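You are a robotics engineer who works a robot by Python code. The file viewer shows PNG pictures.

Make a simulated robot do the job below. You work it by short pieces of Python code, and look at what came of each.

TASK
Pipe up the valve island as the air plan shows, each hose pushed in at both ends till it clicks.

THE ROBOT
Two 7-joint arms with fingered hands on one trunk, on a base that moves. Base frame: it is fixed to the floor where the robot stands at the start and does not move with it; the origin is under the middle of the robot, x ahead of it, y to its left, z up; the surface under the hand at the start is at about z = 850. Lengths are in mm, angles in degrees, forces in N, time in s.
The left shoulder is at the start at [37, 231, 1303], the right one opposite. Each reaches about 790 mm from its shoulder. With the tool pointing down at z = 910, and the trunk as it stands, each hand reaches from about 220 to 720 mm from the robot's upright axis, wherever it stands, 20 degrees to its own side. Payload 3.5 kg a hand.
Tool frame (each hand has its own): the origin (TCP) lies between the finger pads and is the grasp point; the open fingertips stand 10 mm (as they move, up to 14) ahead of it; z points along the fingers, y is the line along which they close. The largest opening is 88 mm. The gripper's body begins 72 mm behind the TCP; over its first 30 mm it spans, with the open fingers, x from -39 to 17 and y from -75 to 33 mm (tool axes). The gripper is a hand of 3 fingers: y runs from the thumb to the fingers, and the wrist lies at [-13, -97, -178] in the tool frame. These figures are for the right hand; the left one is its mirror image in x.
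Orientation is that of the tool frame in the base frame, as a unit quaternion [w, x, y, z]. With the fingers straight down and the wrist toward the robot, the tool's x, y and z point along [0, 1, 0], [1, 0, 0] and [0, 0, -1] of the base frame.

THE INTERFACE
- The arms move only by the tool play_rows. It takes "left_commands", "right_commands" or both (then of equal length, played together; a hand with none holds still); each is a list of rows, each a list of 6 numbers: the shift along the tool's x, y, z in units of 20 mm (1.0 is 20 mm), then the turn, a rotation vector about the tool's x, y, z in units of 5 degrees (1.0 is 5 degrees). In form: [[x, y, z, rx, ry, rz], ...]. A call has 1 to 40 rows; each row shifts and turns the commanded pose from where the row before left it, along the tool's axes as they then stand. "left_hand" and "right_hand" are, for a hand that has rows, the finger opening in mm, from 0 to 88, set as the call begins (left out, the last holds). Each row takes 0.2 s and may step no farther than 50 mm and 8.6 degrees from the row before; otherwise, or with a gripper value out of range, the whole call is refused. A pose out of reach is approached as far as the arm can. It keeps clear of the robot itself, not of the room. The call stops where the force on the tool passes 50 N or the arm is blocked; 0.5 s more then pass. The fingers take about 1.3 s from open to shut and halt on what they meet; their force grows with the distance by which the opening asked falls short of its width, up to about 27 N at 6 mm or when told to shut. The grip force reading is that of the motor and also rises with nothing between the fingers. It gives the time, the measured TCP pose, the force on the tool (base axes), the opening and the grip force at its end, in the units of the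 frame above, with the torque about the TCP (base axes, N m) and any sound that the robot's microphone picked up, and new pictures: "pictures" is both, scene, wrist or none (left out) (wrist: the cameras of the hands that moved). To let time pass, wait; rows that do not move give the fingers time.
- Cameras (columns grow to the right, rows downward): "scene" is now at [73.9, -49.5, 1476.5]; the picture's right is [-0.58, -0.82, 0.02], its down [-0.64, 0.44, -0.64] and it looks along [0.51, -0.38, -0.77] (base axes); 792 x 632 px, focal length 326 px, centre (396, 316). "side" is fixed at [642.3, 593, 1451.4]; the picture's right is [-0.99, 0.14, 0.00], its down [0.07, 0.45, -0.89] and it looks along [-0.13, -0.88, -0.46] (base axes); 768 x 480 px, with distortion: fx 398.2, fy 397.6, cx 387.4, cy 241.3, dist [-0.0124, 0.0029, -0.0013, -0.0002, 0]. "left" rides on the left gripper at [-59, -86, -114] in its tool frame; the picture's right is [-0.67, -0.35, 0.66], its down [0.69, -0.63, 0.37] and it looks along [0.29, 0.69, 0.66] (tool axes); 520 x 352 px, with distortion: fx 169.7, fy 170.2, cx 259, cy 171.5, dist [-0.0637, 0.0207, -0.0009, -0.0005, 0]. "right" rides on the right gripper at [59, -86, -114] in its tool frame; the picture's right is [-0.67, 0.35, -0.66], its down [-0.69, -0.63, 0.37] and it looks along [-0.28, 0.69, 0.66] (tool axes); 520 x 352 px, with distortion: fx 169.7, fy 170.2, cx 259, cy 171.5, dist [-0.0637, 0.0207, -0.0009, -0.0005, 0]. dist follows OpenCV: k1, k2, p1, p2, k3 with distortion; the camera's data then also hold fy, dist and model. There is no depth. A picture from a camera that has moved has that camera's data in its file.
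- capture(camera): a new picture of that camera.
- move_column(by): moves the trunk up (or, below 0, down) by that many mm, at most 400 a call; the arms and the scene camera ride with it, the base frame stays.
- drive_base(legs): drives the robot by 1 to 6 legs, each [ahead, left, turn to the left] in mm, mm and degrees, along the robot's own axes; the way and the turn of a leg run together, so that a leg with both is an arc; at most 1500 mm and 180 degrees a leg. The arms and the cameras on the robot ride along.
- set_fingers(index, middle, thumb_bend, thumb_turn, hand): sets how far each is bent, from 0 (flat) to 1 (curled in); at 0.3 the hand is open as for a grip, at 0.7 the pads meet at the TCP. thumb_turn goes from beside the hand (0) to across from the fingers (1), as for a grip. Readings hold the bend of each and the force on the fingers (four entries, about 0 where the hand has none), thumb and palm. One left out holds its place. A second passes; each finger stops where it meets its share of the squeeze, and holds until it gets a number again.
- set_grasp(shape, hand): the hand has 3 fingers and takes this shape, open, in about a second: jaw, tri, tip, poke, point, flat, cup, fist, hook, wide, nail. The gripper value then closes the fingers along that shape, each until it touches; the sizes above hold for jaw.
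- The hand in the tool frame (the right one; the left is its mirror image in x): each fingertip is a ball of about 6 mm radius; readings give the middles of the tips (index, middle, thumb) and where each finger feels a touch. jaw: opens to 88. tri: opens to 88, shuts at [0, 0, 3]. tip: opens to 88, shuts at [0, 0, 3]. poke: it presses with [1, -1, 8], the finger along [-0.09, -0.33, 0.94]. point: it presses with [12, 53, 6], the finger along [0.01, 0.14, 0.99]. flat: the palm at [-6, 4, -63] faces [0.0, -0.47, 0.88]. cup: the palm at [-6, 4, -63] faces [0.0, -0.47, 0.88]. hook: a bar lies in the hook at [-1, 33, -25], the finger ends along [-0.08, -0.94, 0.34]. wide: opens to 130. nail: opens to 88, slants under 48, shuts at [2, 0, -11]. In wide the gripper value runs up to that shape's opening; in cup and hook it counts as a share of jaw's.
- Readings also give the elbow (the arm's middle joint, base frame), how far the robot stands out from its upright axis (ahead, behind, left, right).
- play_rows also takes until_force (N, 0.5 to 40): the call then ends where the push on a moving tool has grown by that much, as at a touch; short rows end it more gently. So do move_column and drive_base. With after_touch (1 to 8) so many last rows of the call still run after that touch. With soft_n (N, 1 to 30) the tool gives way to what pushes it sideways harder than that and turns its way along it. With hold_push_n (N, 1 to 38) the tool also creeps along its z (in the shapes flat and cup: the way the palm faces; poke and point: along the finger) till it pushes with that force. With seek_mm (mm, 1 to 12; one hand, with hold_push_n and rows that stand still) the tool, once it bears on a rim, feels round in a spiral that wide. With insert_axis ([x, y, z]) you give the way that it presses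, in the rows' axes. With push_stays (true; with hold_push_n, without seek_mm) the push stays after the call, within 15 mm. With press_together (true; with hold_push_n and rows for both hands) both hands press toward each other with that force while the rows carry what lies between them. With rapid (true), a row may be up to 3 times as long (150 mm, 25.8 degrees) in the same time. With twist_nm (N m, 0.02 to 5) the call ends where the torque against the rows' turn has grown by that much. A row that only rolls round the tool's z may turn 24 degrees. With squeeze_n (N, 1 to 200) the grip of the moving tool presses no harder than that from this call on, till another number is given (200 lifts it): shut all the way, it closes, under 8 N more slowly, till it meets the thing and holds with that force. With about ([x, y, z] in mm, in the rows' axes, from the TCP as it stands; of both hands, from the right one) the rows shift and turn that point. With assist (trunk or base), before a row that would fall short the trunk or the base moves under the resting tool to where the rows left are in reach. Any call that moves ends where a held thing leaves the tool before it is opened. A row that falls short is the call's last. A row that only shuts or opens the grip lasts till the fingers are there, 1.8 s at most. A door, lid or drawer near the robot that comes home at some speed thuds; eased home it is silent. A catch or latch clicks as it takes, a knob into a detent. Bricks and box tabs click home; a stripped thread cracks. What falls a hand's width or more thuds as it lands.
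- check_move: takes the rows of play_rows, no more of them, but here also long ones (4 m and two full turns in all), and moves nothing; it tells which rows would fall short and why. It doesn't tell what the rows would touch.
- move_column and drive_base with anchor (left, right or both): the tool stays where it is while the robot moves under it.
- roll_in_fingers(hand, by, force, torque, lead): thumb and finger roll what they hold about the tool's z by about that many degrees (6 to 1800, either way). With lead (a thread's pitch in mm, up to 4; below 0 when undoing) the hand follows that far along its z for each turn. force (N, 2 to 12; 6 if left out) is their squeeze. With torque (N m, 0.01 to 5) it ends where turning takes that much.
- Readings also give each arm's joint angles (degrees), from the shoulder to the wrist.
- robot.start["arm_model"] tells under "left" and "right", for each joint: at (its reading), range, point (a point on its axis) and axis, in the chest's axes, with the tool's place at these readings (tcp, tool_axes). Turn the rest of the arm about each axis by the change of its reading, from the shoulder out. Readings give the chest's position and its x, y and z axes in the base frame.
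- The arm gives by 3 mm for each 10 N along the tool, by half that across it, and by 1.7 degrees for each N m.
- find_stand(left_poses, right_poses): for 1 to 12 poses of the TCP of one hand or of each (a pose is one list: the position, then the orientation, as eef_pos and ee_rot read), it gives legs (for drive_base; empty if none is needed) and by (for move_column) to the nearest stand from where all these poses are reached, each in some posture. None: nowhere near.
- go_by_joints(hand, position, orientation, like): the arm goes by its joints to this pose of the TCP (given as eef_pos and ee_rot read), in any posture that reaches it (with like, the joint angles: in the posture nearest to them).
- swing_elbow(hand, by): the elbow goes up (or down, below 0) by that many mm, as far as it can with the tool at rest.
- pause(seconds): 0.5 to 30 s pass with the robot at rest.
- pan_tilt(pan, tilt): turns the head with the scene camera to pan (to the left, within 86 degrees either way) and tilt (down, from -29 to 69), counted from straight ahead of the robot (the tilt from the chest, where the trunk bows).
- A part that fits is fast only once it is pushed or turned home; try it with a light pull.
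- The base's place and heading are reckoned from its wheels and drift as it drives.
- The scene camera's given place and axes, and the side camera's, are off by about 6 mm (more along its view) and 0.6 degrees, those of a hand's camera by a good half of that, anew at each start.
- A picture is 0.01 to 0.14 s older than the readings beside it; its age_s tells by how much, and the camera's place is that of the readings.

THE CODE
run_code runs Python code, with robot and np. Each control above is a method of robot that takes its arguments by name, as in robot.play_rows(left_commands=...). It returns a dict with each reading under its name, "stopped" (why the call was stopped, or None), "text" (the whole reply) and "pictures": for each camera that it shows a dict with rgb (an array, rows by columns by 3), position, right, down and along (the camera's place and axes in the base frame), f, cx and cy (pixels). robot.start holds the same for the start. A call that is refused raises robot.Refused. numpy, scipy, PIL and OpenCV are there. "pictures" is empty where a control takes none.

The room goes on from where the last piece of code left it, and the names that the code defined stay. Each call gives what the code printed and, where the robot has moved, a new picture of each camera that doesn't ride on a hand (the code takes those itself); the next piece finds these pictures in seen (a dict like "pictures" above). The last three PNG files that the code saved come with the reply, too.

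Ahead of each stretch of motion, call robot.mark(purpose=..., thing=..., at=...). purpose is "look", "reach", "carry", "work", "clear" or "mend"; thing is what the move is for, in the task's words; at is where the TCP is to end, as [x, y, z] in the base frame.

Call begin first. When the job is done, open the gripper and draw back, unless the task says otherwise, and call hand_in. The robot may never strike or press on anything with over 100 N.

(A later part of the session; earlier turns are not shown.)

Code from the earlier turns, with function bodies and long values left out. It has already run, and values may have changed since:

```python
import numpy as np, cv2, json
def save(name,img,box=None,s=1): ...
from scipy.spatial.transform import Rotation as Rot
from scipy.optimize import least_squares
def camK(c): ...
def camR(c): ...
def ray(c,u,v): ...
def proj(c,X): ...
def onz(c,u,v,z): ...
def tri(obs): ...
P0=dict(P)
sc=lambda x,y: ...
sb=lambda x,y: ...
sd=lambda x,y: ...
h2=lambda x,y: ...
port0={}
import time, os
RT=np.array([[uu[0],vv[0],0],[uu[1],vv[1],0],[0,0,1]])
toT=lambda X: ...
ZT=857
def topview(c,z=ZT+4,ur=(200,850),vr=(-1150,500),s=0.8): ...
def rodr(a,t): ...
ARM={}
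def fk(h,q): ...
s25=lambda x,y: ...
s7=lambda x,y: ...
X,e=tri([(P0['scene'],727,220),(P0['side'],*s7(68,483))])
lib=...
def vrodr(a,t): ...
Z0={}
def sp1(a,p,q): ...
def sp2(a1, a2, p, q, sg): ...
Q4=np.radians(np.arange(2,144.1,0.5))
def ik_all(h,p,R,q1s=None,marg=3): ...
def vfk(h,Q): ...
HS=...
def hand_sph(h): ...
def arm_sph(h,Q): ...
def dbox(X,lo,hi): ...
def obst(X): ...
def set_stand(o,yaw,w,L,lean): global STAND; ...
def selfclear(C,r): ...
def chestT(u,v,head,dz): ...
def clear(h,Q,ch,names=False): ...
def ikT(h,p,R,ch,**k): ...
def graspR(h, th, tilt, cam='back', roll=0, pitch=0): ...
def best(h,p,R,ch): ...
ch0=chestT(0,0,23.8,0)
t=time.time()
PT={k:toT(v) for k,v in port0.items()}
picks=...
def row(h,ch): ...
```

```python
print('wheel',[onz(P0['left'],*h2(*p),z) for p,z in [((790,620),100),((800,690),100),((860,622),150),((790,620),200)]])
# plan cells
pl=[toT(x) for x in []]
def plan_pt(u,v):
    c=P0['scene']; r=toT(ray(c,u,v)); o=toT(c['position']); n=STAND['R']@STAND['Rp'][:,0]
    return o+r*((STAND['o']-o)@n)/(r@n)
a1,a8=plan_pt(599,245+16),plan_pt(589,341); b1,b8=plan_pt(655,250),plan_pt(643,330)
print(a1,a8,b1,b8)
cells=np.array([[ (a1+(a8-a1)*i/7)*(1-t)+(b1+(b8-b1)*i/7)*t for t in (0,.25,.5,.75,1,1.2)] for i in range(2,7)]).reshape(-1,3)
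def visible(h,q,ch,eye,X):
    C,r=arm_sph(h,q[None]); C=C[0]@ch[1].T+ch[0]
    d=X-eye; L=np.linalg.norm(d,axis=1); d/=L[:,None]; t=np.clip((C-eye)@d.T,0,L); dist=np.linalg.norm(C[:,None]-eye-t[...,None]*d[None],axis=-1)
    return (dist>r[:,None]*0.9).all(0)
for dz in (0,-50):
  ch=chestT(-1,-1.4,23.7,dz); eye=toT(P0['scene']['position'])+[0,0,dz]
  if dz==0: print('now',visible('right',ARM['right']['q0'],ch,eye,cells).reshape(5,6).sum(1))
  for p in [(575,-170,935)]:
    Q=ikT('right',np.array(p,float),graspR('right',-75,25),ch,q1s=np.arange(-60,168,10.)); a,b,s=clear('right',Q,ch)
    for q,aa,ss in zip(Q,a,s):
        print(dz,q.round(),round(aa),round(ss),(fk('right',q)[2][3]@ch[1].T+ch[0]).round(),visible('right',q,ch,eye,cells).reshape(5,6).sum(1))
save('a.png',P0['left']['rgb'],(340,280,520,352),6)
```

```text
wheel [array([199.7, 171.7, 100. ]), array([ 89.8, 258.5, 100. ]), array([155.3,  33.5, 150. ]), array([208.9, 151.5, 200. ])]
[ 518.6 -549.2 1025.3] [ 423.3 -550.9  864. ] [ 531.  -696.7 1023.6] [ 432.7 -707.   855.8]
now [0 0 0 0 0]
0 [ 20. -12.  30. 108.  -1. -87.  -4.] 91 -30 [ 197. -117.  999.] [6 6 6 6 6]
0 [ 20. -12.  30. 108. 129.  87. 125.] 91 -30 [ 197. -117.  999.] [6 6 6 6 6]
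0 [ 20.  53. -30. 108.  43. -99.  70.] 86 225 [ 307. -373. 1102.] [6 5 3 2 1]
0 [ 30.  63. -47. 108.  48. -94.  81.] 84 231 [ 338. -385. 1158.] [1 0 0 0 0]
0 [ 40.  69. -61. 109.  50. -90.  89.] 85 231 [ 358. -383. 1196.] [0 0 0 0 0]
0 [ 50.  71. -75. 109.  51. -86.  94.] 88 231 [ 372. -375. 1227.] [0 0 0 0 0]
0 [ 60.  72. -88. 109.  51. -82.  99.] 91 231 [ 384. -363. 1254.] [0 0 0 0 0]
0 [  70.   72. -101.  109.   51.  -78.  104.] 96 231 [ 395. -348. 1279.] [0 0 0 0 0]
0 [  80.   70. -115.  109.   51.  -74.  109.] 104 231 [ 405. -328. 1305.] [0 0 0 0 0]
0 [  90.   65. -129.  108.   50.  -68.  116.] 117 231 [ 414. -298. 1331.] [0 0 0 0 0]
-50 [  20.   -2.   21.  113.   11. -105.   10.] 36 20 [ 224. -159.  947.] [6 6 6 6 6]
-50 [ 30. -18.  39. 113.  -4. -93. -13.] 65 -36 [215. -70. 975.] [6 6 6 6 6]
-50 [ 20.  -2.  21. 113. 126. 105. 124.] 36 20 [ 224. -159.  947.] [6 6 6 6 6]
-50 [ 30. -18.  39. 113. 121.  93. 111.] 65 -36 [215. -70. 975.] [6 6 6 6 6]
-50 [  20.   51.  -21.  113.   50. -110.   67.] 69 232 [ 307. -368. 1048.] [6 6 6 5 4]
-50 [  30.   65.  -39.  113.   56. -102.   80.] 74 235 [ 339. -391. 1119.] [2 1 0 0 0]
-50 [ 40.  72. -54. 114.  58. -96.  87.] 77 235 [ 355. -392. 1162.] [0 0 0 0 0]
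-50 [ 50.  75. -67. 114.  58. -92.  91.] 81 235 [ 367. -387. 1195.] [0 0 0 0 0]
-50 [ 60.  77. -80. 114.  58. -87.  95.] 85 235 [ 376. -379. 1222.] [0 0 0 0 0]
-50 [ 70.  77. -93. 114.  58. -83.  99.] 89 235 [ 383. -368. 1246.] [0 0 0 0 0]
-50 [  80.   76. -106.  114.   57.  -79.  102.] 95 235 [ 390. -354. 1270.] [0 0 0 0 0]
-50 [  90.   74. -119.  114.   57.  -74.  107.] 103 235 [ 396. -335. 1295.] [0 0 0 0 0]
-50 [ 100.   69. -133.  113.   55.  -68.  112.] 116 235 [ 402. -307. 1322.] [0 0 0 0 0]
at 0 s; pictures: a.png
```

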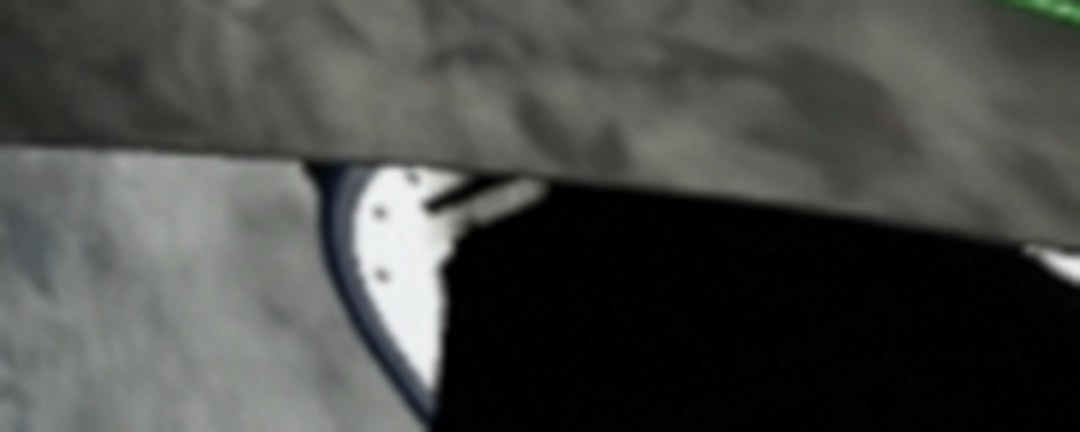

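```python
lib2=r'''
tT=np.zeros(3)
def toT(X): return (np.array(X,float)-tT)@RT
def toB(X): return np.array(X,float)@RT.T+tT
def q2R(q): return Rot.from_quat([q[1],q[2],q[3],q[0]]).as_matrix()
def R2q(R):
    q=Rot.from_matrix(R).as_quat(); return [float(q[3]),float(q[0]),float(q[1]),float(q[2])]
def upd(r,tag=''):
    global S
    S=dict(S); S.update({k:v for k,v in r.items() if k not in('pictures',)}); LOG.append((tag,dict(S))); return r
def poseB(h): return np.array(S[h+'_eef_pos'],float),q2R(S[h+'_ee_rot'])
def pose(h):
    p,R=poseB(h); return toT(p),RT.T@R
def joints(h): return np.array(S[h+'_joint angles'],float)
def chest(): return toT(S['chest position']),RT.T@np.array(S['chest axes']).T
def show(h,r=None):
    p,R=pose(h); print(h,'T',p,'q',joints(h).round(),'elbow',toT(S[h+'_elbow']).round(),'F',np.array(S[h+'_ft_force'])@RT,'w',S[h+'_gripper_width'],'gf',S[h+'_grip_force'],'t',S['t'])
    if r is not None:
        if r.get('stopped'): print('  STOPPED',r['stopped'])
        ex={k:v for k,v in r.items() if k not in robot.start and k!='pictures'}
        if ex: print('  ',ex)
def jpath(h,qa,qb,ch,n=25):
    Q=qa+(qb-qa)*np.linspace(0,1,n)[:,None]; a,b,s=clear(h,Q,ch); p,R,_=vfk(h,Q); return Q,a,b,s,p@ch[1].T+ch[0]
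def snap(c,tag=''):
    pic=robot.capture(camera=c)['pictures'][c]; pic=dict(pic); pic['cam']=c; pic['S']=dict(S); pic['tag']=tag; PICS.append(pic); return pic
'''
S=dict(robot.start); LOG=[]; PICS=[]
exec(lib2)
for c in P0:
    P0[c]=dict(P0[c]); P0[c].update(cam=c,S=dict(S),tag='start'); PICS.append(P0[c])
print(chest(),chestT(-1,-1.4,23.7,0))
dz=-60
ch=(chest()[0]+[0,0,dz],chest()[1]); eye=toT(P0['scene']['position'])+[0,0,dz]
hov=np.array([611,-187,935.]); Rh=graspR('right',-74,25)
Q=ikT('right',hov,Rh,ch,q1s=np.arange(10,34,1.)); a,b,s=clear('right',Q,ch)
for q,aa,bb,ss in zip(Q,a,b,s):
    if q[5]<0: print(q.round(),round(aa),round(bb),round(ss),(fk('right',q)[2][3]@ch[1].T+ch[0]).round(),visible('right',q,ch,eye,cells).reshape(5,6).sum(1))
save('a.png',P0['scene']['rgb'],(270,290,450,420),7)
```

```text
(array([ -16.6,  -10.4, 1274.7]), array([[ 0.9, -0.4,  0. ],
       [ 0.4,  0.9,  0. ],
       [-0. ,  0. ,  1. ]])) (array([ -16.7,  -10.5, 1274.7]), array([[ 0.9, -0.4,  0. ],
       [ 0.4,  0.9,  0. ],
       [-0. ,  0. ,  1. ]]))
[  20.   20.   10.  106.   29. -108.   28.] 45 62 126 [ 273. -252.  957.] [6 6 6 6 6]
[  21.   15.   14.  106.   25. -107.   22.] 40 62 102 [ 267. -229.  952.] [6 6 6 6 6]
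[  22.   11.   17.  106.   22. -106.   18.] 37 62 84 [ 264. -210.  949.] [6 6 6 6 6]
[  23.    8.   20.  106.   19. -105.   14.] 36 62 69 [ 261. -194.  948.] [6 6 6 6 6]
[  24.    5.   22.  106.   17. -104.   10.] 36 62 56 [ 259. -180.  948.] [6 6 6 6 6]
[  25.    3.   25.  106.   14. -103.    7.] 37 62 45 [ 257. -168.  949.] [6 6 6 6 6]
[  26.    1.   27.  106.   12. -102.    4.] 38 62 35 [ 256. -156.  950.] [6 6 6 6 6]
[  27.   -1.   29.  106.   11. -101.    2.] 40 62 27 [ 255. -146.  952.] [6 6 6 6 6]
[  28.   -3.   31.  106.    9. -100.   -1.] 42 62 20 [ 254. -136.  954.] [6 6 6 6 6]
[ 29.  -4.  33. 106.   7. -99.  -3.] 44 62 14 [ 254. -128.  956.] [6 6 6 6 6]
[ 30.  -6.  35. 106.   6. -98.  -5.] 46 62 9 [ 253. -119.  958.] [6 6 6 6 6]
[ 31.  -7.  36. 107.   5. -97.  -7.] 49 62 5 [ 253. -111.  961.] [6 6 6 6 6]
[ 32.  -8.  38. 107.   3. -96.  -9.] 52 62 2 [ 253. -104.  964.] [6 6 6 6 6]
[ 33. -10.  40. 107.   2. -95. -11.] 55 62 0 [253. -97. 967.] [6 6 6 6 6]
[  20.   44.  -10.  106.   46. -106.   52.] 54 62 223 [ 304. -345. 1017.] [6 6 6 6 6]
[  21.   48.  -14.  106.   48. -105.   56.] 52 62 237 [ 311. -358. 1033.] [6 6 6 6 4]
[  22.   52.  -17.  106.   50. -103.   59.] 54 62 247 [ 317. -366. 1046.] [6 6 6 4 3]
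[  23.   54.  -20.  106.   51. -102.   61.] 53 62 255 [ 321. -373. 1057.] [6 6 4 3 2]
[  24.   56.  -22.  106.   52. -101.   63.] 52 62 260 [ 325. -377. 1067.] [6 5 3 3 2]
[  25.   58.  -25.  106.   53. -100.   64.] 52 62 265 [ 328. -381. 1076.] [6 4 3 2 1]
[ 26.  60. -27. 106.  53. -99.  65.] 52 62 267 [ 331. -384. 1084.] [5 3 2 1 0]
[ 27.  61. -29. 106.  54. -98.  67.] 52 62 269 [ 333. -386. 1091.] [4 2 2 1 0]
[ 28.  63. -31. 106.  55. -97.  68.] 52 62 270 [ 336. -388. 1098.] [3 2 1 0 0]
[ 29.  64. -33. 106.  55. -96.  69.] 53 62 272 [ 338. -390. 1104.] [2 2 1 0 0]
[ 30.  65. -35. 106.  55. -96.  70.] 53 62 272 [ 340. -391. 1110.] [2 1 0 0 0]
[ 31.  66. -36. 107.  56. -95.  71.] 53 62 272 [ 342. -392. 1116.] [2 1 0 0 0]
[ 32.  67. -38. 107.  56. -94.  71.] 54 62 272 [ 344. -393. 1121.] [1 0 0 0 0]
[ 33.  68. -40. 107.  56. -93.  72.] 54 62 272 [ 345. -393. 1127.] [1 0 0 0 0]
at 0 s; pictures: a.png
```

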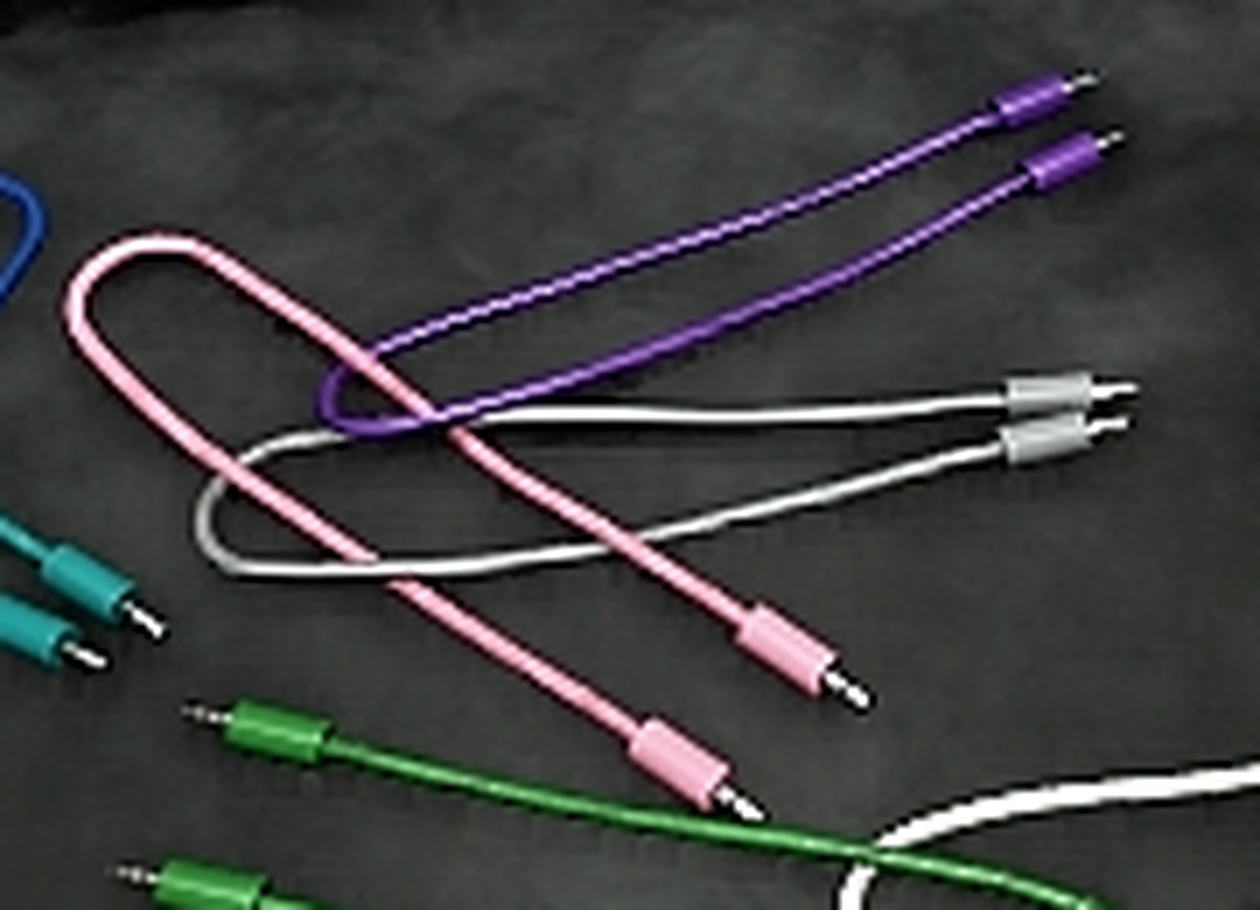

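```python
qh=np.array([21,48,-14,106,48,-105,56.])
ch=chest()
Q,a,b,s,pp=jpath('right',joints('right'),qh,ch)
print(a.round()); print(b.round()); print(s.round()); print(pp[::3].round())
```

```text
[198. 193. 187. 182. 176. 169. 162. 155. 148. 140. 131. 123. 114. 105.  96.  88.  80.  71.  69.  67.  68.  72.  77.  79.  81.]
[ 68.  52.  38.  25.  14.   4.  -3.  -8. -12.  -8. -14. -22. -22. -13. -15. -12.  -4.   6.  17.  27.  39.  53.  69.  68.  63.]
[154. 165. 176. 186. 196. 204. 211. 218. 223. 229. 234. 238. 242. 245. 248. 251. 253. 255. 257. 259. 261. 258. 252. 244. 236.]
[[ 403. -253.  984.]
 [ 447. -282.  990.]
 [ 481. -304.  992.]
 [ 509. -316.  991.]
 [ 533. -315.  986.]
 [ 555. -300.  980.]
 [ 575. -273.  978.]
 [ 594. -233.  981.]
 [ 610. -185.  994.]]
at 0 s; pictures: none, as the robot has not moved
```

```python
lib3=r'''
from scipy.ndimage import gaussian_filter1d
def mkpath(wps,vmax=36,wmax=7.8,blend=0.9,ease=(2,2.5),n=None):
    ps=[];qs=[]
    for (p0,R0),(p1,R1) in zip(wps[:-1],wps[1:]):
        p0=np.array(p0,float);p1=np.array(p1,float); w=Rot.from_matrix(R0.T@R1).as_rotvec()
        m=max(2,int(20*max(np.linalg.norm(p1-p0)/vmax,np.degrees(np.linalg.norm(w))/wmax)))
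        t=np.arange(m)/m; ps.append(p0+t[:,None]*(p1-p0)); qs.append((Rot.from_matrix(R0)*Rot.from_rotvec(t[:,None]*w)).as_quat())
    ps.append(np.array(wps[-1][0],float)[None]); qs.append(Rot.from_matrix(wps[-1][1]).as_quat()[None])
    ps=np.vstack(ps); qs=np.vstack(qs)
    for i in range(1,len(qs)):
        if qs[i]@qs[i-1]<0: qs[i]*=-1
    X=np.c_[ps,qs]
    if blend and len(wps)>2:
        k=min(len(X)-1,int(80*blend)); Xe=np.vstack([2*X[0]-X[k:0:-1],X,2*X[-1]-X[-2:-k-2:-1]])
        Y=gaussian_filter1d(Xe,min(20*blend,k/4),axis=0,mode='nearest')[k:k+len(X)]; Y[0]=X[0];Y[-1]=X[-1]; X=Y
    Rs=Rot.from_quat(X[:,3:]); dp=np.linalg.norm(np.diff(X[:,:3],axis=0),axis=1); dr=np.degrees((Rs[:-1].inv()*Rs[1:]).magnitude())
    s=np.r_[0,np.cumsum(np.maximum(dp/vmax,dr/wmax)+1e-9)]; L=s[-1]
    N=1
    while True:
        i=np.arange(N)+.5; v=np.minimum(1,np.minimum(i/max(ease[0],.5),(N-i)/max(ease[1],.5)))
        if (n is None and v.sum()>=L) or (n is not None and N>=n and v.sum()>=L): break
        N+=1
    ss=np.cumsum(v)/v.sum()*L
    Y=np.stack([np.interp(ss,s,X[:,j]) for j in range(7)],1)
    return [(y[:3],Rot.from_quat(y[3:]).as_matrix()) for y in Y]
def torows(start,poses):
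    p,R=start; rows=[]
    for p1,R1 in poses:
        rows.append([float(x) for x in np.r_[R.T@(p1-p)/20,np.degrees(Rot.from_matrix(R.T@R1).as_rotvec())/5]]); p,R=p1,R1
    return rows
def pathclear(h,poses,ch=None):
    ch=ch or chest(); hs=hand_sph(h); out=[]
    for p,R in poses:
        X=hs[:,:3]@R.T+p; D=obst(X); A=np.stack([D[k]-hs[:,3] for k in D]); i=np.unravel_index(A.argmin(),A.shape); out.append((round(A.min()),list(D)[i[0]],int(i[1])))
    return min(out),out[-1]
def plan(h,wps,start=None,**k):
    st=start or pose(h); poses=mkpath([st]+list(wps),**k); rows=torows(st,poses)
    c=robot.check_move(**{h+'_commands':rows[:40]}); print(len(rows),'rows;',c['text'].split('\n')[0][:400],'| hand clearance',pathclear(h,poses))
    return rows,poses,('every row is in reach' in c)
def play(h,rows,grip=None,tag='',**k):
    if grip is not None: k[h+'_hand']=grip
    r=upd(robot.play_rows(**{h+'_commands':rows},**k),tag); show(h,r); return r
def mark(purpose,thing,p): robot.mark(purpose=purpose,thing=thing,at=[round(float(x),1) for x in toB(p)])
'''
exec(lib3)
tgt=(np.array([603,-180,995.]),graspR('right',-74,25))
rows,poses,ok=plan('right',[tgt])
if ok:
    mark('reach','purple hose end',tgt[0])
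    r=play('right',rows,grip=26)
    print(r['text'])
    a=snap('right'); b=snap('scene')
    save('a.png',a['rgb'],None,2.5); save('b.png',b['rgb'],(460,180,740,400),4)
```

```text
9 rows; every row is in reach | hand clearance ((65, 'plan', 6), (70, 'island', 5))
right T [ 603.6 -180.2  995. ] q [ 30.  65. -35. 109.  56. -98.  72.] elbow [ 341. -391. 1170.] F [-0.   0.8 -0.1] w 25.3 gf 0.1 t 2.4
   {"right joints allow a turn about the tool's z of": [130.0, -290.0]}
t: 2.4
left_eef_pos: [404.1, -34.6, 1294.6]
left_ee_rot: [-0.001, 0.707, 0.707, 0.0]
left_ft_force: [-0.3, -0.1, 0.4]
left_moment: [0.01, -0.02, -0.03]
left_gripper_width: 87.7
left_grip_force: 0.2
left_shape: jaw
left_bend: [0.3, 0.3, 0.3, 0.97]
left_finger forces: [0.0, 0.0, 0.1, 0.0, 0.0, 0.1]
left_fingertips: [[-5.8, 49.6, 2.8], [8.8, 50.5, 2.5], [0.5, -50.2, 0.6]]
left_joint angles: [121.3, 39.0, -76.3, 104.6, 121.1, -107.9, 126.9]
left_elbow: [283.7, 266.6, 1470.5]
right_eef_pos: [479.5, -408.5, 995.0]
right_ee_rot: [0.142, 0.736, 0.642, -0.161]
right_ft_force: [0.3, 0.7, -0.1]
right_moment: [-0.01, 0.03, -0.02]
right_gripper_width: 25.3
right_grip_force: 0.1
right_shape: jaw
right_bend: [0.58, 0.58, 0.59, 1.0]
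right_finger forces: [0.1, 0.0, 0.0, 0.0, 0.1, 0.1]
right_fingertips: [[5.1, 18.9, 4.7], [-8.5, 19.1, 2.1], [-0.1, -19.4, 2.9]]
right_joint angles: [30.0, 65.3, -35.1, 109.1, 56.0, -98.1, 72.5]
right_elbow: [154.0, -495.7, 1169.9]
right joints allow a turn about the tool's z of: [130.0, -290.0]
trunk travel left (down, up): [-350.0, 105.0]
robot x, y, heading: [-1.6, -0.8, -0.1]
stands out: [530.0, 230.0, 319.0, 571.0]
chest position: [-18.4, -1.7, 1274.5]
chest axes: [[0.9995, 0.0001, -0.0328], [-0.0001, 1.0, 0.0014], [0.0328, -0.0014, 0.9995]]
head pan, tilt: [-35.2, 49.0]
at 2 s; pictures: scene, side, a.png, b.png
```

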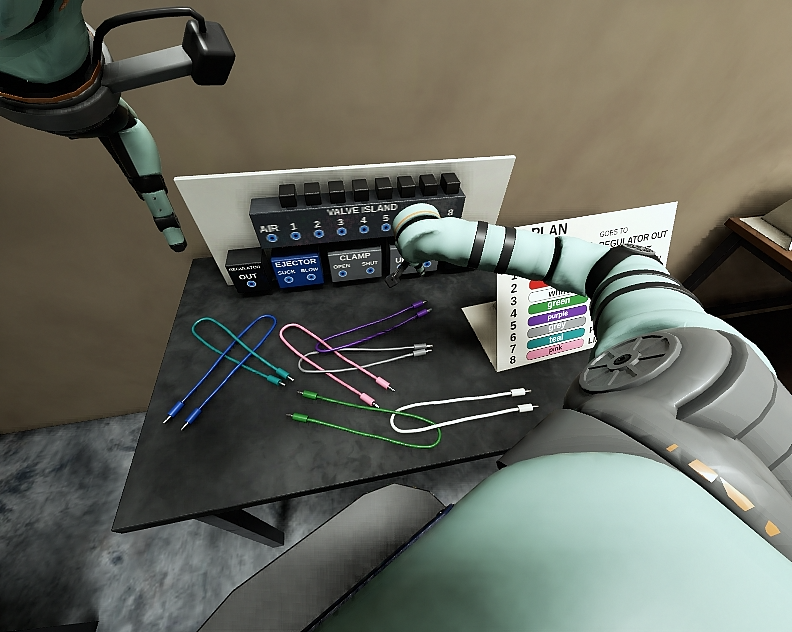

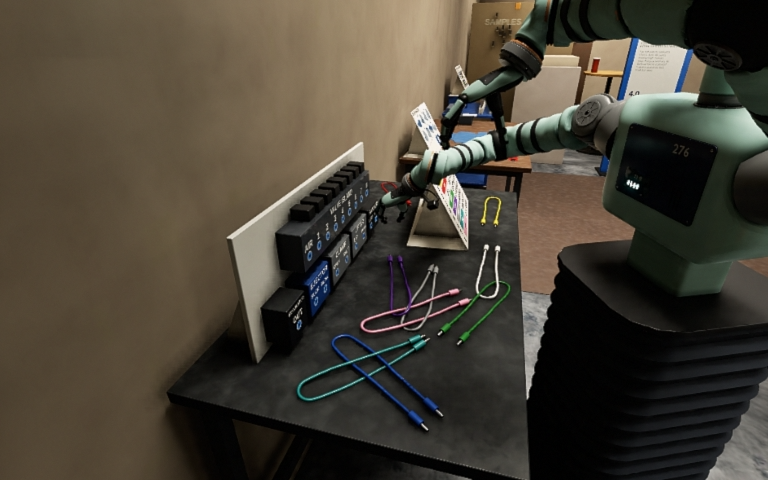

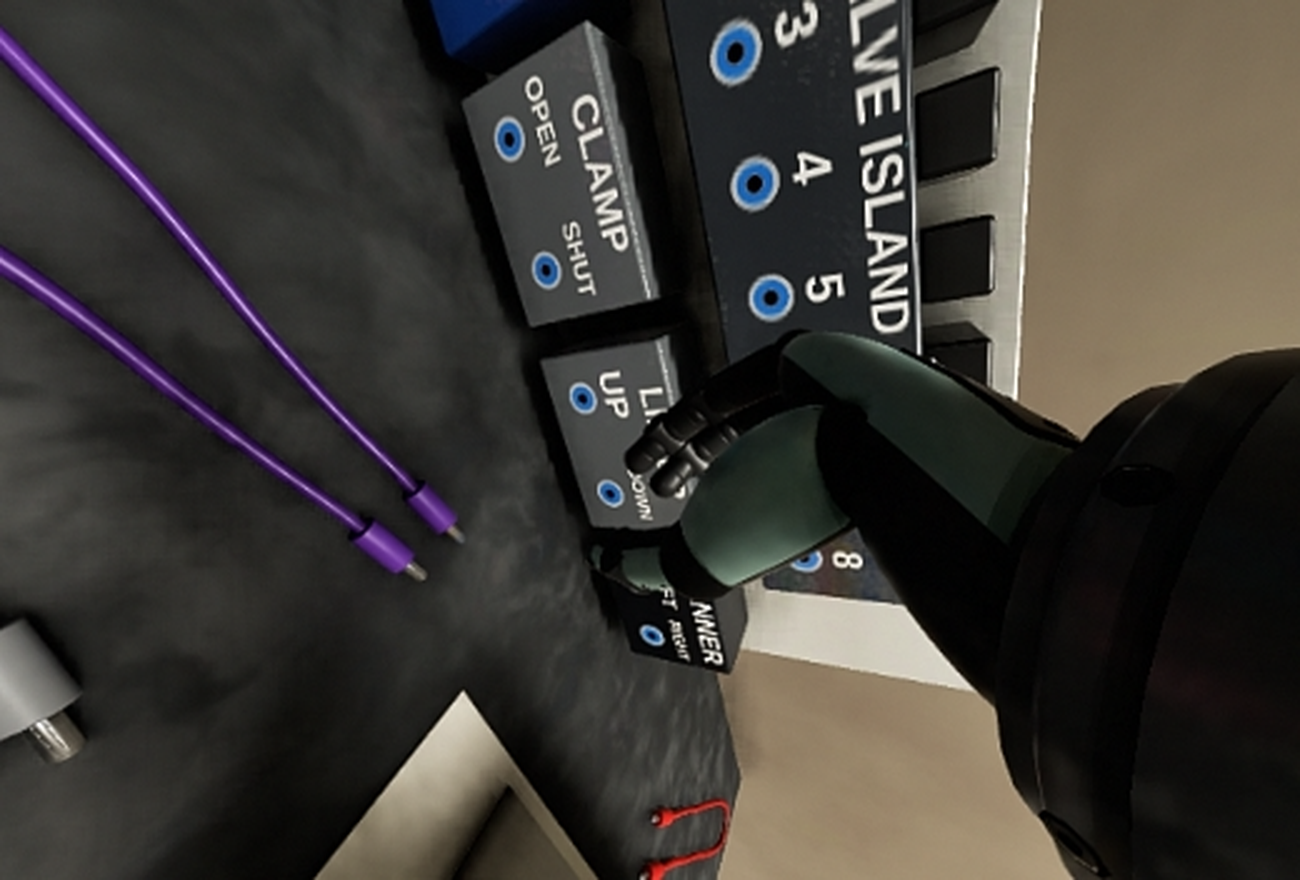

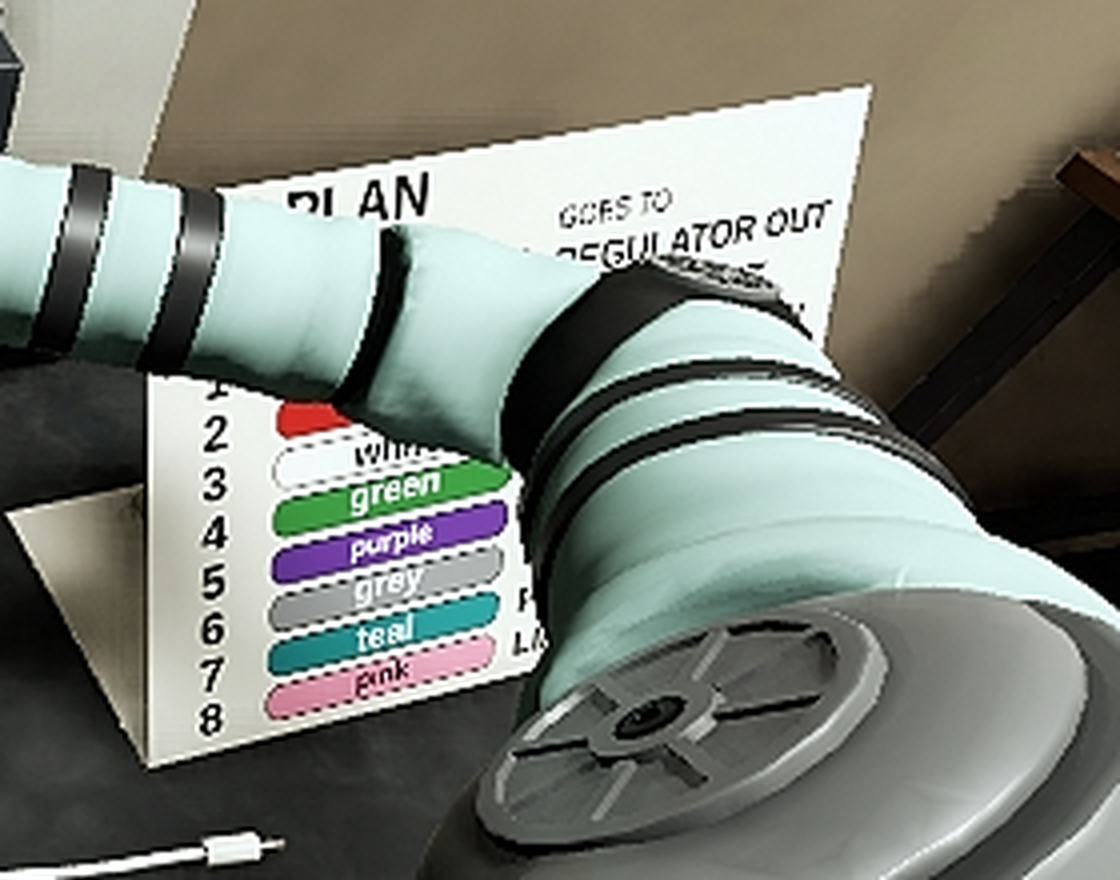

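```python
mark('reach','purple hose end',pose('right')[0]-[0,0,60])
r=upd(robot.move_column(by=-60)); show('right',r)
mark('look','air plan',pose('right')[0])
r=upd(robot.swing_elbow(hand='right',by=-110)); show('right',r)
a=snap('right'); b=snap('scene')
save('a.png',a['rgb'],None,2.5); save('b.png',b['rgb'],(470,150,750,370),4)
```

```text
right T [ 603.1 -179.9  936.8] q [  24.   58.  -22.  112.   54. -105.   67.] elbow [ 330. -382. 1068.] F [ 0.5 -0.3  0.1] w 25.1 gf 0.0 t 3.6
right T [ 603.2 -181.3  934.4] q [  19.   26.    6.  112.   36. -113.   37.] elbow [ 279. -278.  956.] F [-0.9  0.3 -0.2] w 25.1 gf 0.1 t 5.0
at 5 s; pictures: scene, side, a.png, b.png
```

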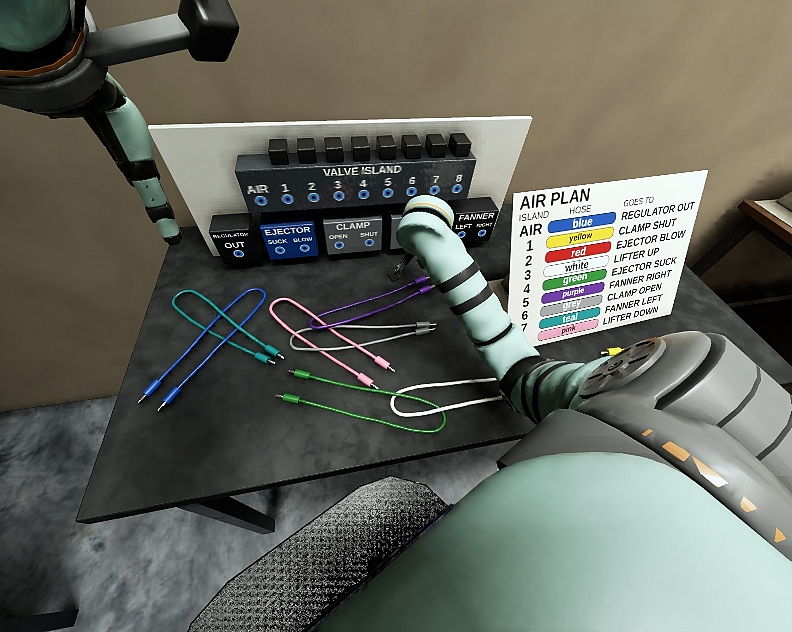

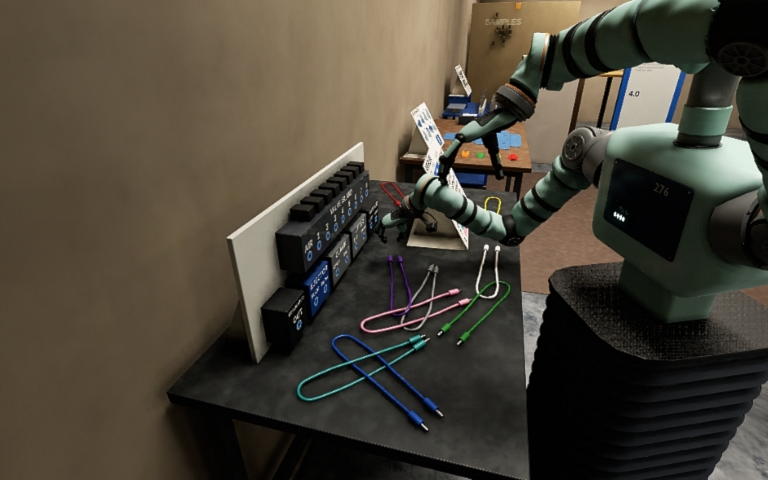

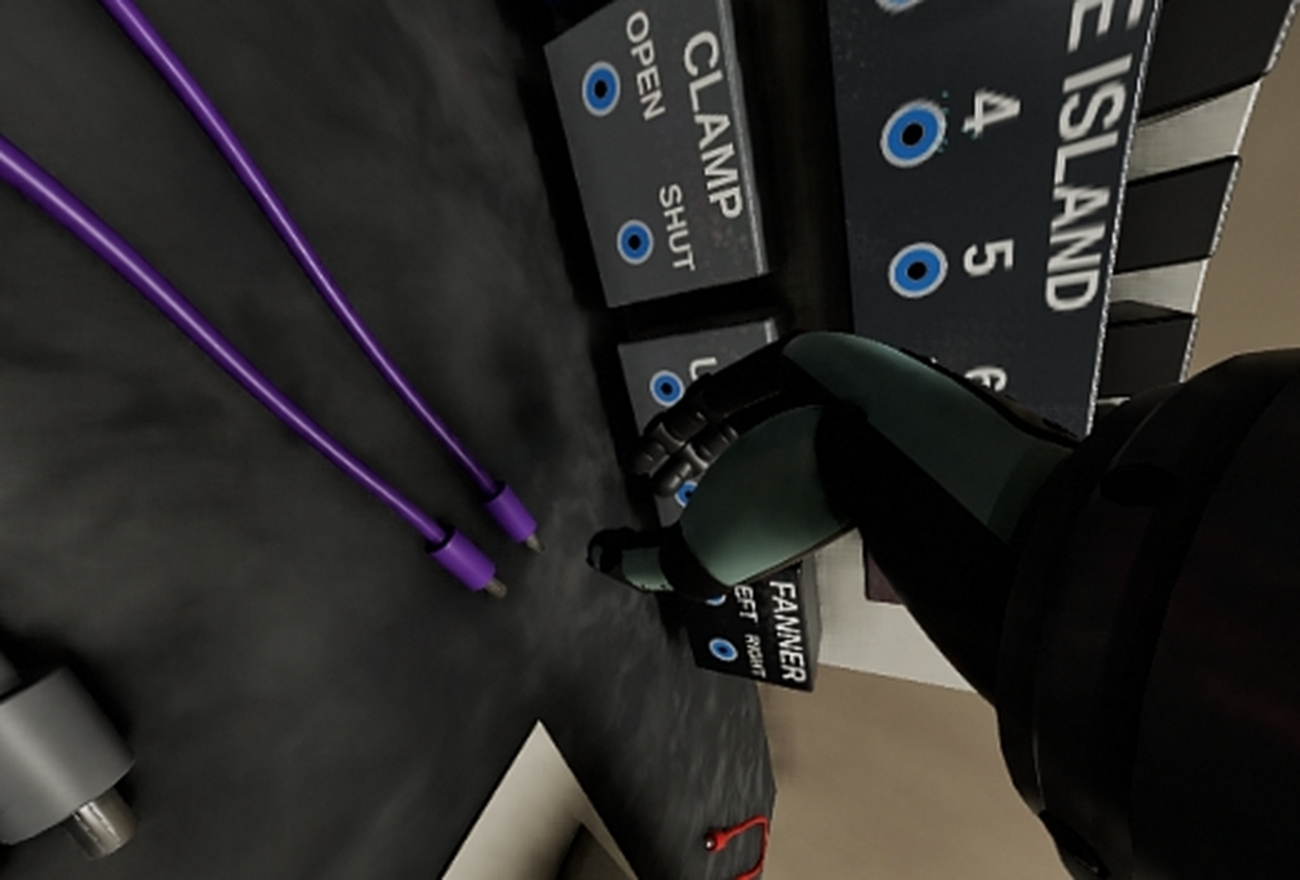

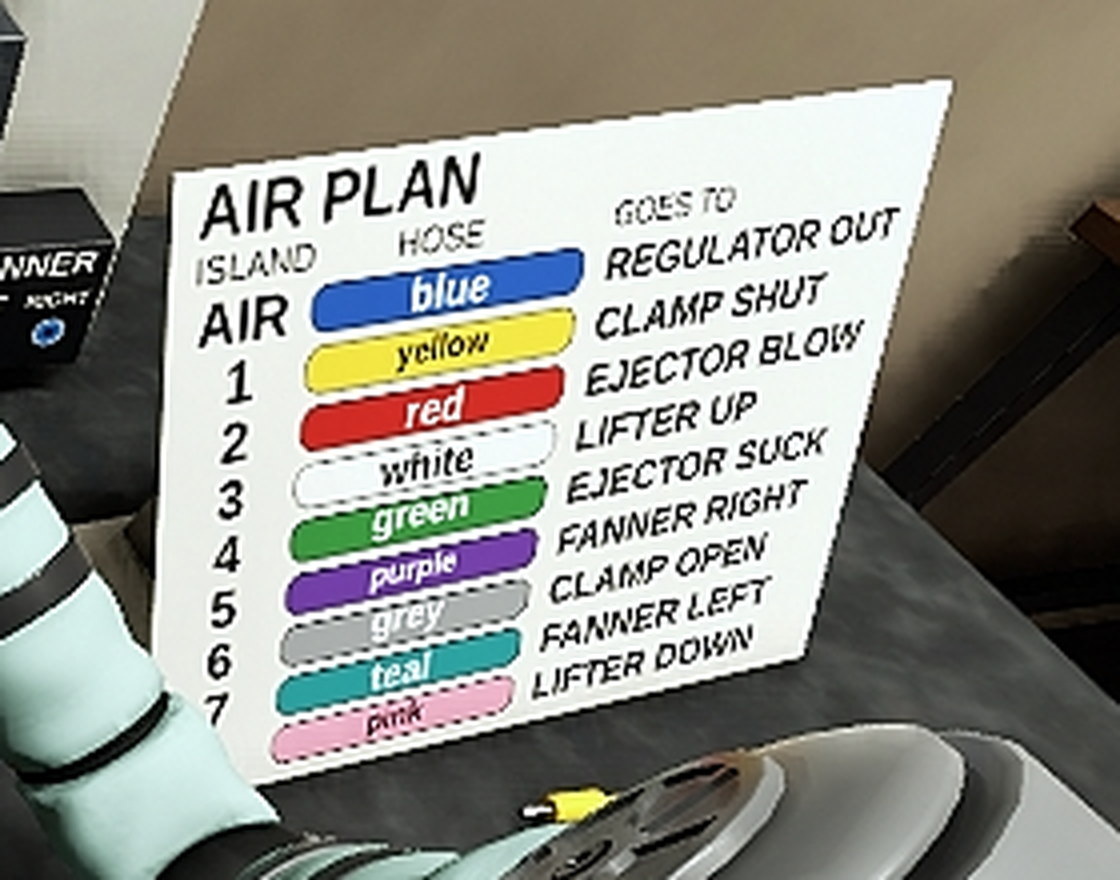

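```python
PLAN={'blue':('AIR','OUT'),'yellow':('1','SHUT'),'red':('2','BLOW'),'white':('3','UP'),'green':('4','SUCK'),'purple':('5','RIGHT'),'grey':('6','OPEN'),'teal':('7','LEFT'),'pink':('8','DOWN')}
lib4=r'''
CAL={c:np.zeros(6) for c in ['scene','side','left','right']}   # shift (mm) and turn (deg) in the camera's own axes
def cam(pic,cal=None,frame=None):
    # corrected camera in the table frame
    d=CAL[pic['cam']] if cal is None else cal; Rc=camR(pic); RT_,tT_=frame or pic.get('frame') or (RT,tT)
    pos=pic['position']+Rc.T@d[:3]; Rc=Rot.from_rotvec(np.radians(d[3:])).as_matrix().T@Rc
    c={k:pic[k] for k in pic if k in('f','fy','cx','cy','dist','rgb')}; Rc=Rc@RT_
    c.update(position=(pos-tT_)@RT_,right=Rc[0],down=Rc[1],along=Rc[2]); return c
def warp(c,o,ex,ey,hw,hh,res):
    xs=np.arange(-hw,hw+1e-6,res); ys=np.arange(-hh,hh+1e-6,res); Xg,Yg=np.meshgrid(xs,ys)
    X=np.array(o)+Xg.reshape(-1,1)*np.array(ex)+Yg.reshape(-1,1)*np.array(ey)
    q=(X-c['position'])@camR(c).T; p=proj(c,X); p[(q[:,2]<10)|(np.hypot(q[:,0],q[:,1])>2.4*q[:,2])]=-5
    p=p.reshape(*Xg.shape,2).astype(np.float32)
    return cv2.remap(c['rgb'],p[...,0],p[...,1],cv2.INTER_CUBIC)
def find_port(c,X,search=10,res=0.25):
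    p=proj(c,X)[0]; H,W=c['rgb'].shape[:2]
    if (X-c['position'])@c['along']<20 or not(6<p[0]<W-6 and 6<p[1]<H-6): return None
    J=np.stack([proj(c,X+[0,1,0])[0]-p,proj(c,X+[0,0,1])[0]-p],1); Ji=np.linalg.inv(J); Cv=Ji@Ji.T*0.55**2
    im=warp(c,X,[0,-1,0],[0,0,-1],11+search,11+search,res).astype(np.float32)
    g=np.arange(-11,11+1e-6,res); r=np.hypot(*np.meshgrid(g,g))
    t=np.zeros(r.shape+(3,),np.float32); t[:]=np.median(im.reshape(-1,3),0); t[r<RW]=(170,175,180); t[r<RB]=(40,115,200); t[r<RH]=(10,10,10)
    gg=np.arange(-24,25)*res; G=np.stack(np.meshgrid(gg,gg),-1); k=np.exp(-.5*np.einsum('ijk,kl,ijl->ij',G,np.linalg.inv(Cv),G)); t=cv2.filter2D(t,-1,(k/k.sum()).astype(np.float32),borderType=cv2.BORDER_REPLICATE)
    m=cv2.matchTemplate(im,t,cv2.TM_CCOEFF_NORMED); _,sc,_,(x,y)=cv2.minMaxLoc(m)
    if not(0<x<m.shape[1]-1 and 0<y<m.shape[0]-1): return None
    dx=.5*(m[y,x-1]-m[y,x+1])/(m[y,x-1]-2*m[y,x]+m[y,x+1]); dy=.5*(m[y-1,x]-m[y+1,x])/(m[y-1,x]-2*m[y,x]+m[y+1,x])
    d=np.array([0,-((x+dx)*res-search),-((y+dy)*res-search)])
    return proj(c,X+d)[0],sc,d
'''
exec(lib4); RW,RB,RH=9,7,3
PT={k:toT(v) for k,v in port0.items()}
rp=[p for p in PICS if p['cam']=='right']
ims=[np.hstack([warp(cam(p),PT[k],[0,-1,0],[0,0,-1],15,15,0.1) for k in ['4','5','OPEN','SHUT']]) for p in rp[1:]]
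save('a.png',np.vstack(ims))
c=cam(rp[-1]); 
save('b.png',np.hstack([warp(cam(p),[597,-190,865],[0,-1,0],[-1,0,0],50,50,0.16) for p in rp[1:]]))
for p in PICS:
    c=cam(p); print(p['cam'],p['S']['t'],{k:(round(f[1],2),f[2][1:].round(1).tolist()) for k in PT for f in [find_port(c,PT[k])] if f and f[1]>0.6})
```

```text
scene 0.0 {'8': (0.6, [-0.2, -6.4])}
side 0.0 {'1': (0.65, [3.5, 4.4]), '2': (0.69, [5.4, 5.5]), '4': (0.7, [7.8, 6.2]), '7': (0.63, [9.6, 6.2]), '8': (0.64, [8.2, 6.3]), 'OUT': (0.68, [1.3, 2.9]), 'SUCK': (0.65, [2.3, 3.3]), 'BLOW': (0.69, [4.8, 5.2])}
left 0.0 {'AIR': (0.83, [-4.5, -3.9]), '1': (0.77, [-4.2, -4.3]), '2': (0.75, [-4.0, -4.3]), '3': (0.73, [-3.5, -4.3]), '4': (0.7, [-3.3, -4.9]), '5': (0.7, [-3.1, -4.9]), '6': (0.71, [-3.5, -5.2]), '7': (0.67, [-3.6, -6.3]), 'OUT': (0.84, [-6.6, -1.9]), 'SUCK': (0.73, [-4.5, -2.9]), 'BLOW': (0.71, [-4.7, -1.8]), 'OPEN': (0.74, [-4.2, -3.3]), 'SHUT': (0.67, [-3.8, -3.2]), 'UP': (0.68, [-4.4, -5.0]), 'DOWN': (0.72, [-4.3, -4.0])}
right 0.0 {'OUT': (0.69, [-0.7, -1.1]), 'OPEN': (0.6, [-0.8, -0.4]), 'UP': (0.61, [-1.6, 0.1])}
right 2.4 {}
scene 2.4 {}
right 5.0 {}
scene 5.0 {'7': (0.61, [2.4, -3.5])}
at 5 s; pictures: a.png, b.png
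```

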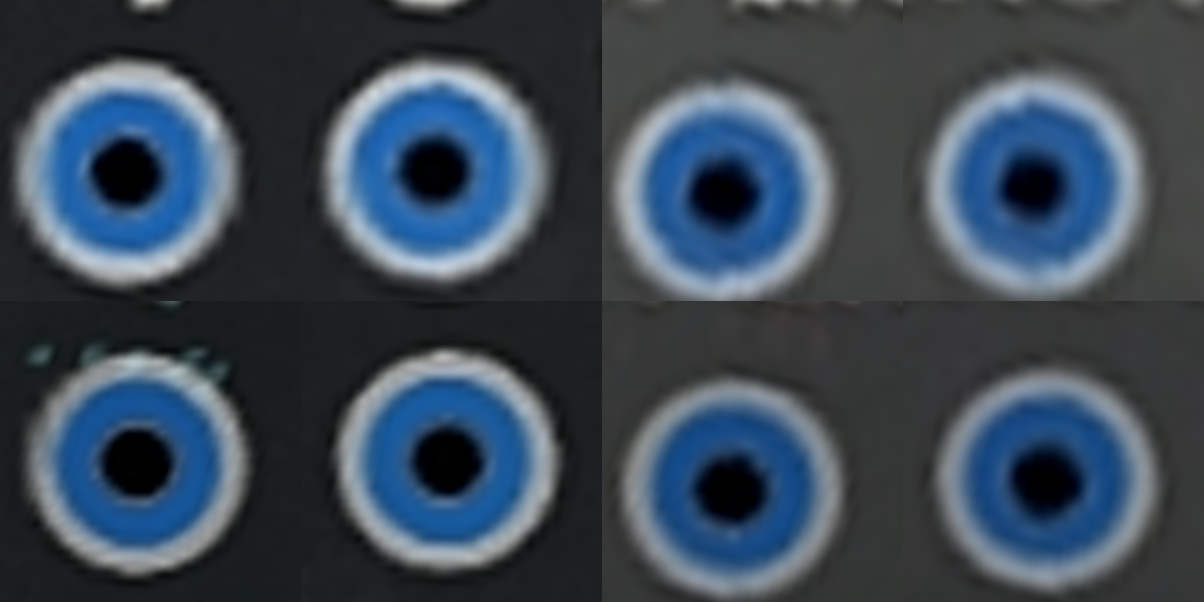

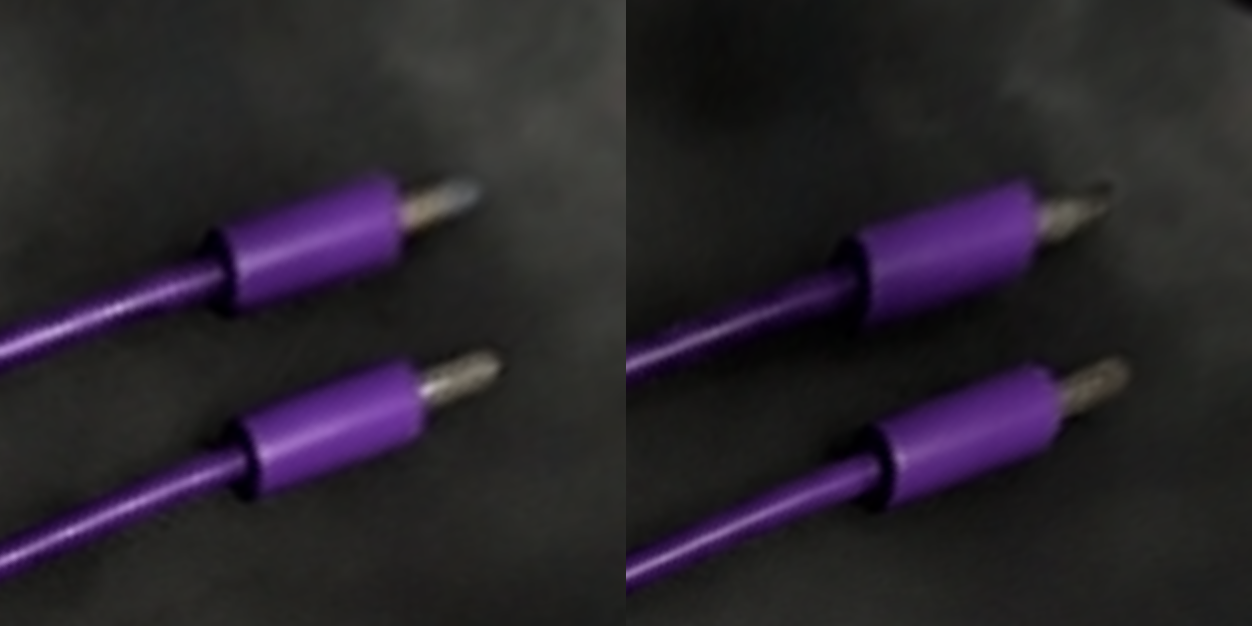

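```python
lib4=lib4.replace('11+search,11+search','13+search,13+search').replace('np.arange(-11,11+1e-6,res)','np.arange(-13,13+1e-6,res)')
_c=CAL; exec(lib4); CAL=_c; RW,RB,RH=11,8.2,3.5
lib5=r'''
UP_=['AIR']+[str(i) for i in range(1,9)]; LO_=['OUT','SUCK','BLOW','OPEN','SHUT','UP','DOWN','LEFT','RIGHT']
def detect(p,search=10,thr=0.6):
    c=cam(p); p['obs']={k:f[0] for k in PT for f in [find_port(c,PT[k],search)] if f and f[1]>thr}; return p['obs']
def ports_from(b):
    u0,yaw,zu,zl,v0,dv=b[:6]; out={}
    for i,k in enumerate(UP_): v=v0-dv*i; out[k]=np.array([u0-np.radians(yaw)*v,v,zu])
    for i,k in enumerate(LO_): v=b[6+i]; out[k]=np.array([u0-np.radians(yaw)*v,v,zl])
    return out
def bundle(pics,verbose=True):
    global PT,BRD
    cams=list(CAL); n=len(pics)
    def res(x,parts=False):
        P_=ports_from(x[:15]); r=[];pp=[]
        for j,p in enumerate(pics):
            i=cams.index(p['cam']); hand=p['cam'] in('left','right')
            e=x[39+6*j:45+6*j]; c=cam(p,x[15+6*i:21+6*i]+e); ks=list(p['obs'])
            d=proj(c,np.array([P_[k] for k in ks]))-np.array([p['obs'][k] for k in ks]); pp.append(d)
            r.append(d.ravel()/0.2); r.append(e/(np.array([.25]*3+[.08]*3) if p['cam']!='side' else 1e-2))
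        for i,cn in enumerate(cams): r.append(x[15+6*i:21+6*i]/(np.array([2,2,3,.25,.25,.25]) if cn in('left','right') else np.array([4,4,6,.45,.45,.45])))
        for f in EXTRA: r.append(f({cn:x[15+6*i:21+6*i] for i,cn in enumerate(cams)},P_))
        return pp if parts else np.concatenate(r)
    x0=np.r_[BRD,np.concatenate([CAL[c] for c in cams]),np.zeros(6*n)]
    s=least_squares(res,x0,loss='soft_l1',f_scale=2.0,max_nfev=25); x=s.x
    BRD=x[:15]; PT=ports_from(BRD)
    for i,cn in enumerate(cams): CAL[cn]=x[15+6*i:21+6*i].copy()
    if verbose:
        sd_=np.sqrt(np.diag(np.linalg.pinv(s.jac.T@s.jac)))
        print('board',BRD.round(2).tolist(),'sd',sd_[:6].round(2).tolist())
        for i,cn in enumerate(cams): print(cn,CAL[cn].round(2).tolist(),'sd',sd_[15+6*i:21+6*i].round(2).tolist())
        print([(p['cam'],len(d),round(float(np.sqrt((d**2).mean())),2)) for p,d in zip(pics,res(x,True))])
'''
exec(lib5); EXTRA=[]
BRD=np.array([710,0,1032,907,123,50]+[PT[k][1] for k in LO_],float)
for p in PICS:
    o=detect(p,14,0.55); print(p['cam'],p['S']['t'],list(o))
bundle([p for p in PICS if len(p['obs'])])
for p in PICS:
    o=detect(p,5,0.6)
bundle([p for p in PICS if len(p['obs'])])
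```

```text
scene 0.0 ['AIR', '1', '2', '3', '4', '5', '6', '7', '8', 'OUT', 'SUCK', 'BLOW', 'OPEN', 'SHUT', 'UP', 'DOWN', 'LEFT', 'RIGHT']
side 0.0 ['AIR', '1', '2', '3', '4', '5', '6', '7', '8', 'OUT', 'SUCK', 'BLOW', 'OPEN', 'SHUT', 'UP', 'DOWN', 'LEFT', 'RIGHT']
left 0.0 ['AIR', '1', '2', '3', '4', '5', '6', '7', 'OUT', 'SUCK', 'BLOW', 'OPEN', 'SHUT', 'UP', 'DOWN']
right 0.0 ['2', '3', '4', '5', '6', '7', 'OUT', 'SUCK', 'BLOW', 'OPEN', 'SHUT', 'UP']
right 2.4 ['3', '4', '5', '8', 'OPEN', 'SHUT', 'UP', 'DOWN', 'RIGHT']
scene 2.4 ['AIR', '1', '2', '3', '4', '5', 'OUT', 'SUCK', 'BLOW', 'OPEN', 'SHUT', 'DOWN']
right 5.0 ['4', '5', 'OPEN', 'SHUT', 'UP', 'RIGHT']
scene 5.0 ['AIR', '1', '2', '3', '4', '5', '6', '7', '8', 'OUT', 'SUCK', 'BLOW', 'OPEN', 'SHUT', 'RIGHT']
board [709.79, -0.06, 1026.85, 901.44, 121.28, 50.01, 201.49, 113.62, 59.42, -18.58, -88.74, -168.75, -239.13, -316.75, -370.77] sd [1.68, 0.14, 1.31, 1.4, 1.43, 0.12]
scene [1.86, 2.24, 8.03, 0.19, 0.37, -0.51] sd [1.89, 1.97, 2.04, 0.13, 0.13, 0.12]
side [-2.96, 0.11, 3.26, -0.38, 0.35, 0.26] sd [2.73, 1.79, 3.29, 0.08, 0.13, 0.13]
left [-1.19, 0.44, -2.6, -0.25, -0.15, -0.06] sd [1.55, 1.54, 1.78, 0.15, 0.13, 0.14]
right [-0.27, 1.07, 6.3, 0.04, -0.25, 0.0] sd [1.37, 1.39, 1.46, 0.11, 0.12, 0.09]
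[('scene', 18, 0.04), ('side', 18, 0.07), ('left', 15, 0.16), ('right', 12, 0.06), ('right', 9, 0.08), ('scene', 12, 0.04), ('right', 6, 0.09), ('scene', 15, 0.04)]
board [709.75, -0.03, 1026.9, 901.48, 121.2, 50.01, 201.33, 113.49, 59.29, -18.7, -88.85, -168.87, -239.25, -316.9, -370.99] sd [1.67, 0.14, 1.31, 1.4, 1.44, 0.12]
scene [1.58, 2.1, 7.99, 0.19, 0.4, -0.52] sd [1.89, 1.97, 2.04, 0.13, 0.13, 0.11]
side [-2.69, 0.17, 3.7, -0.37, 0.34, 0.25] sd [2.71, 1.79, 3.3, 0.08, 0.13, 0.13]
left [-1.19, 0.4, -2.47, -0.26, -0.13, -0.07] sd [1.55, 1.53, 1.77, 0.15, 0.13, 0.14]
right [-0.26, 1.13, 6.27, 0.04, -0.23, -0.01] sd [1.37, 1.39, 1.45, 0.11, 0.12, 0.09]
[('scene', 18, 0.04), ('side', 18, 0.08), ('left', 15, 0.16), ('right', 12, 0.06), ('right', 9, 0.06), ('scene', 12, 0.04), ('right', 6, 0.09), ('scene', 15, 0.04)]
at 5 s; pictures: none, as the robot has not moved
```

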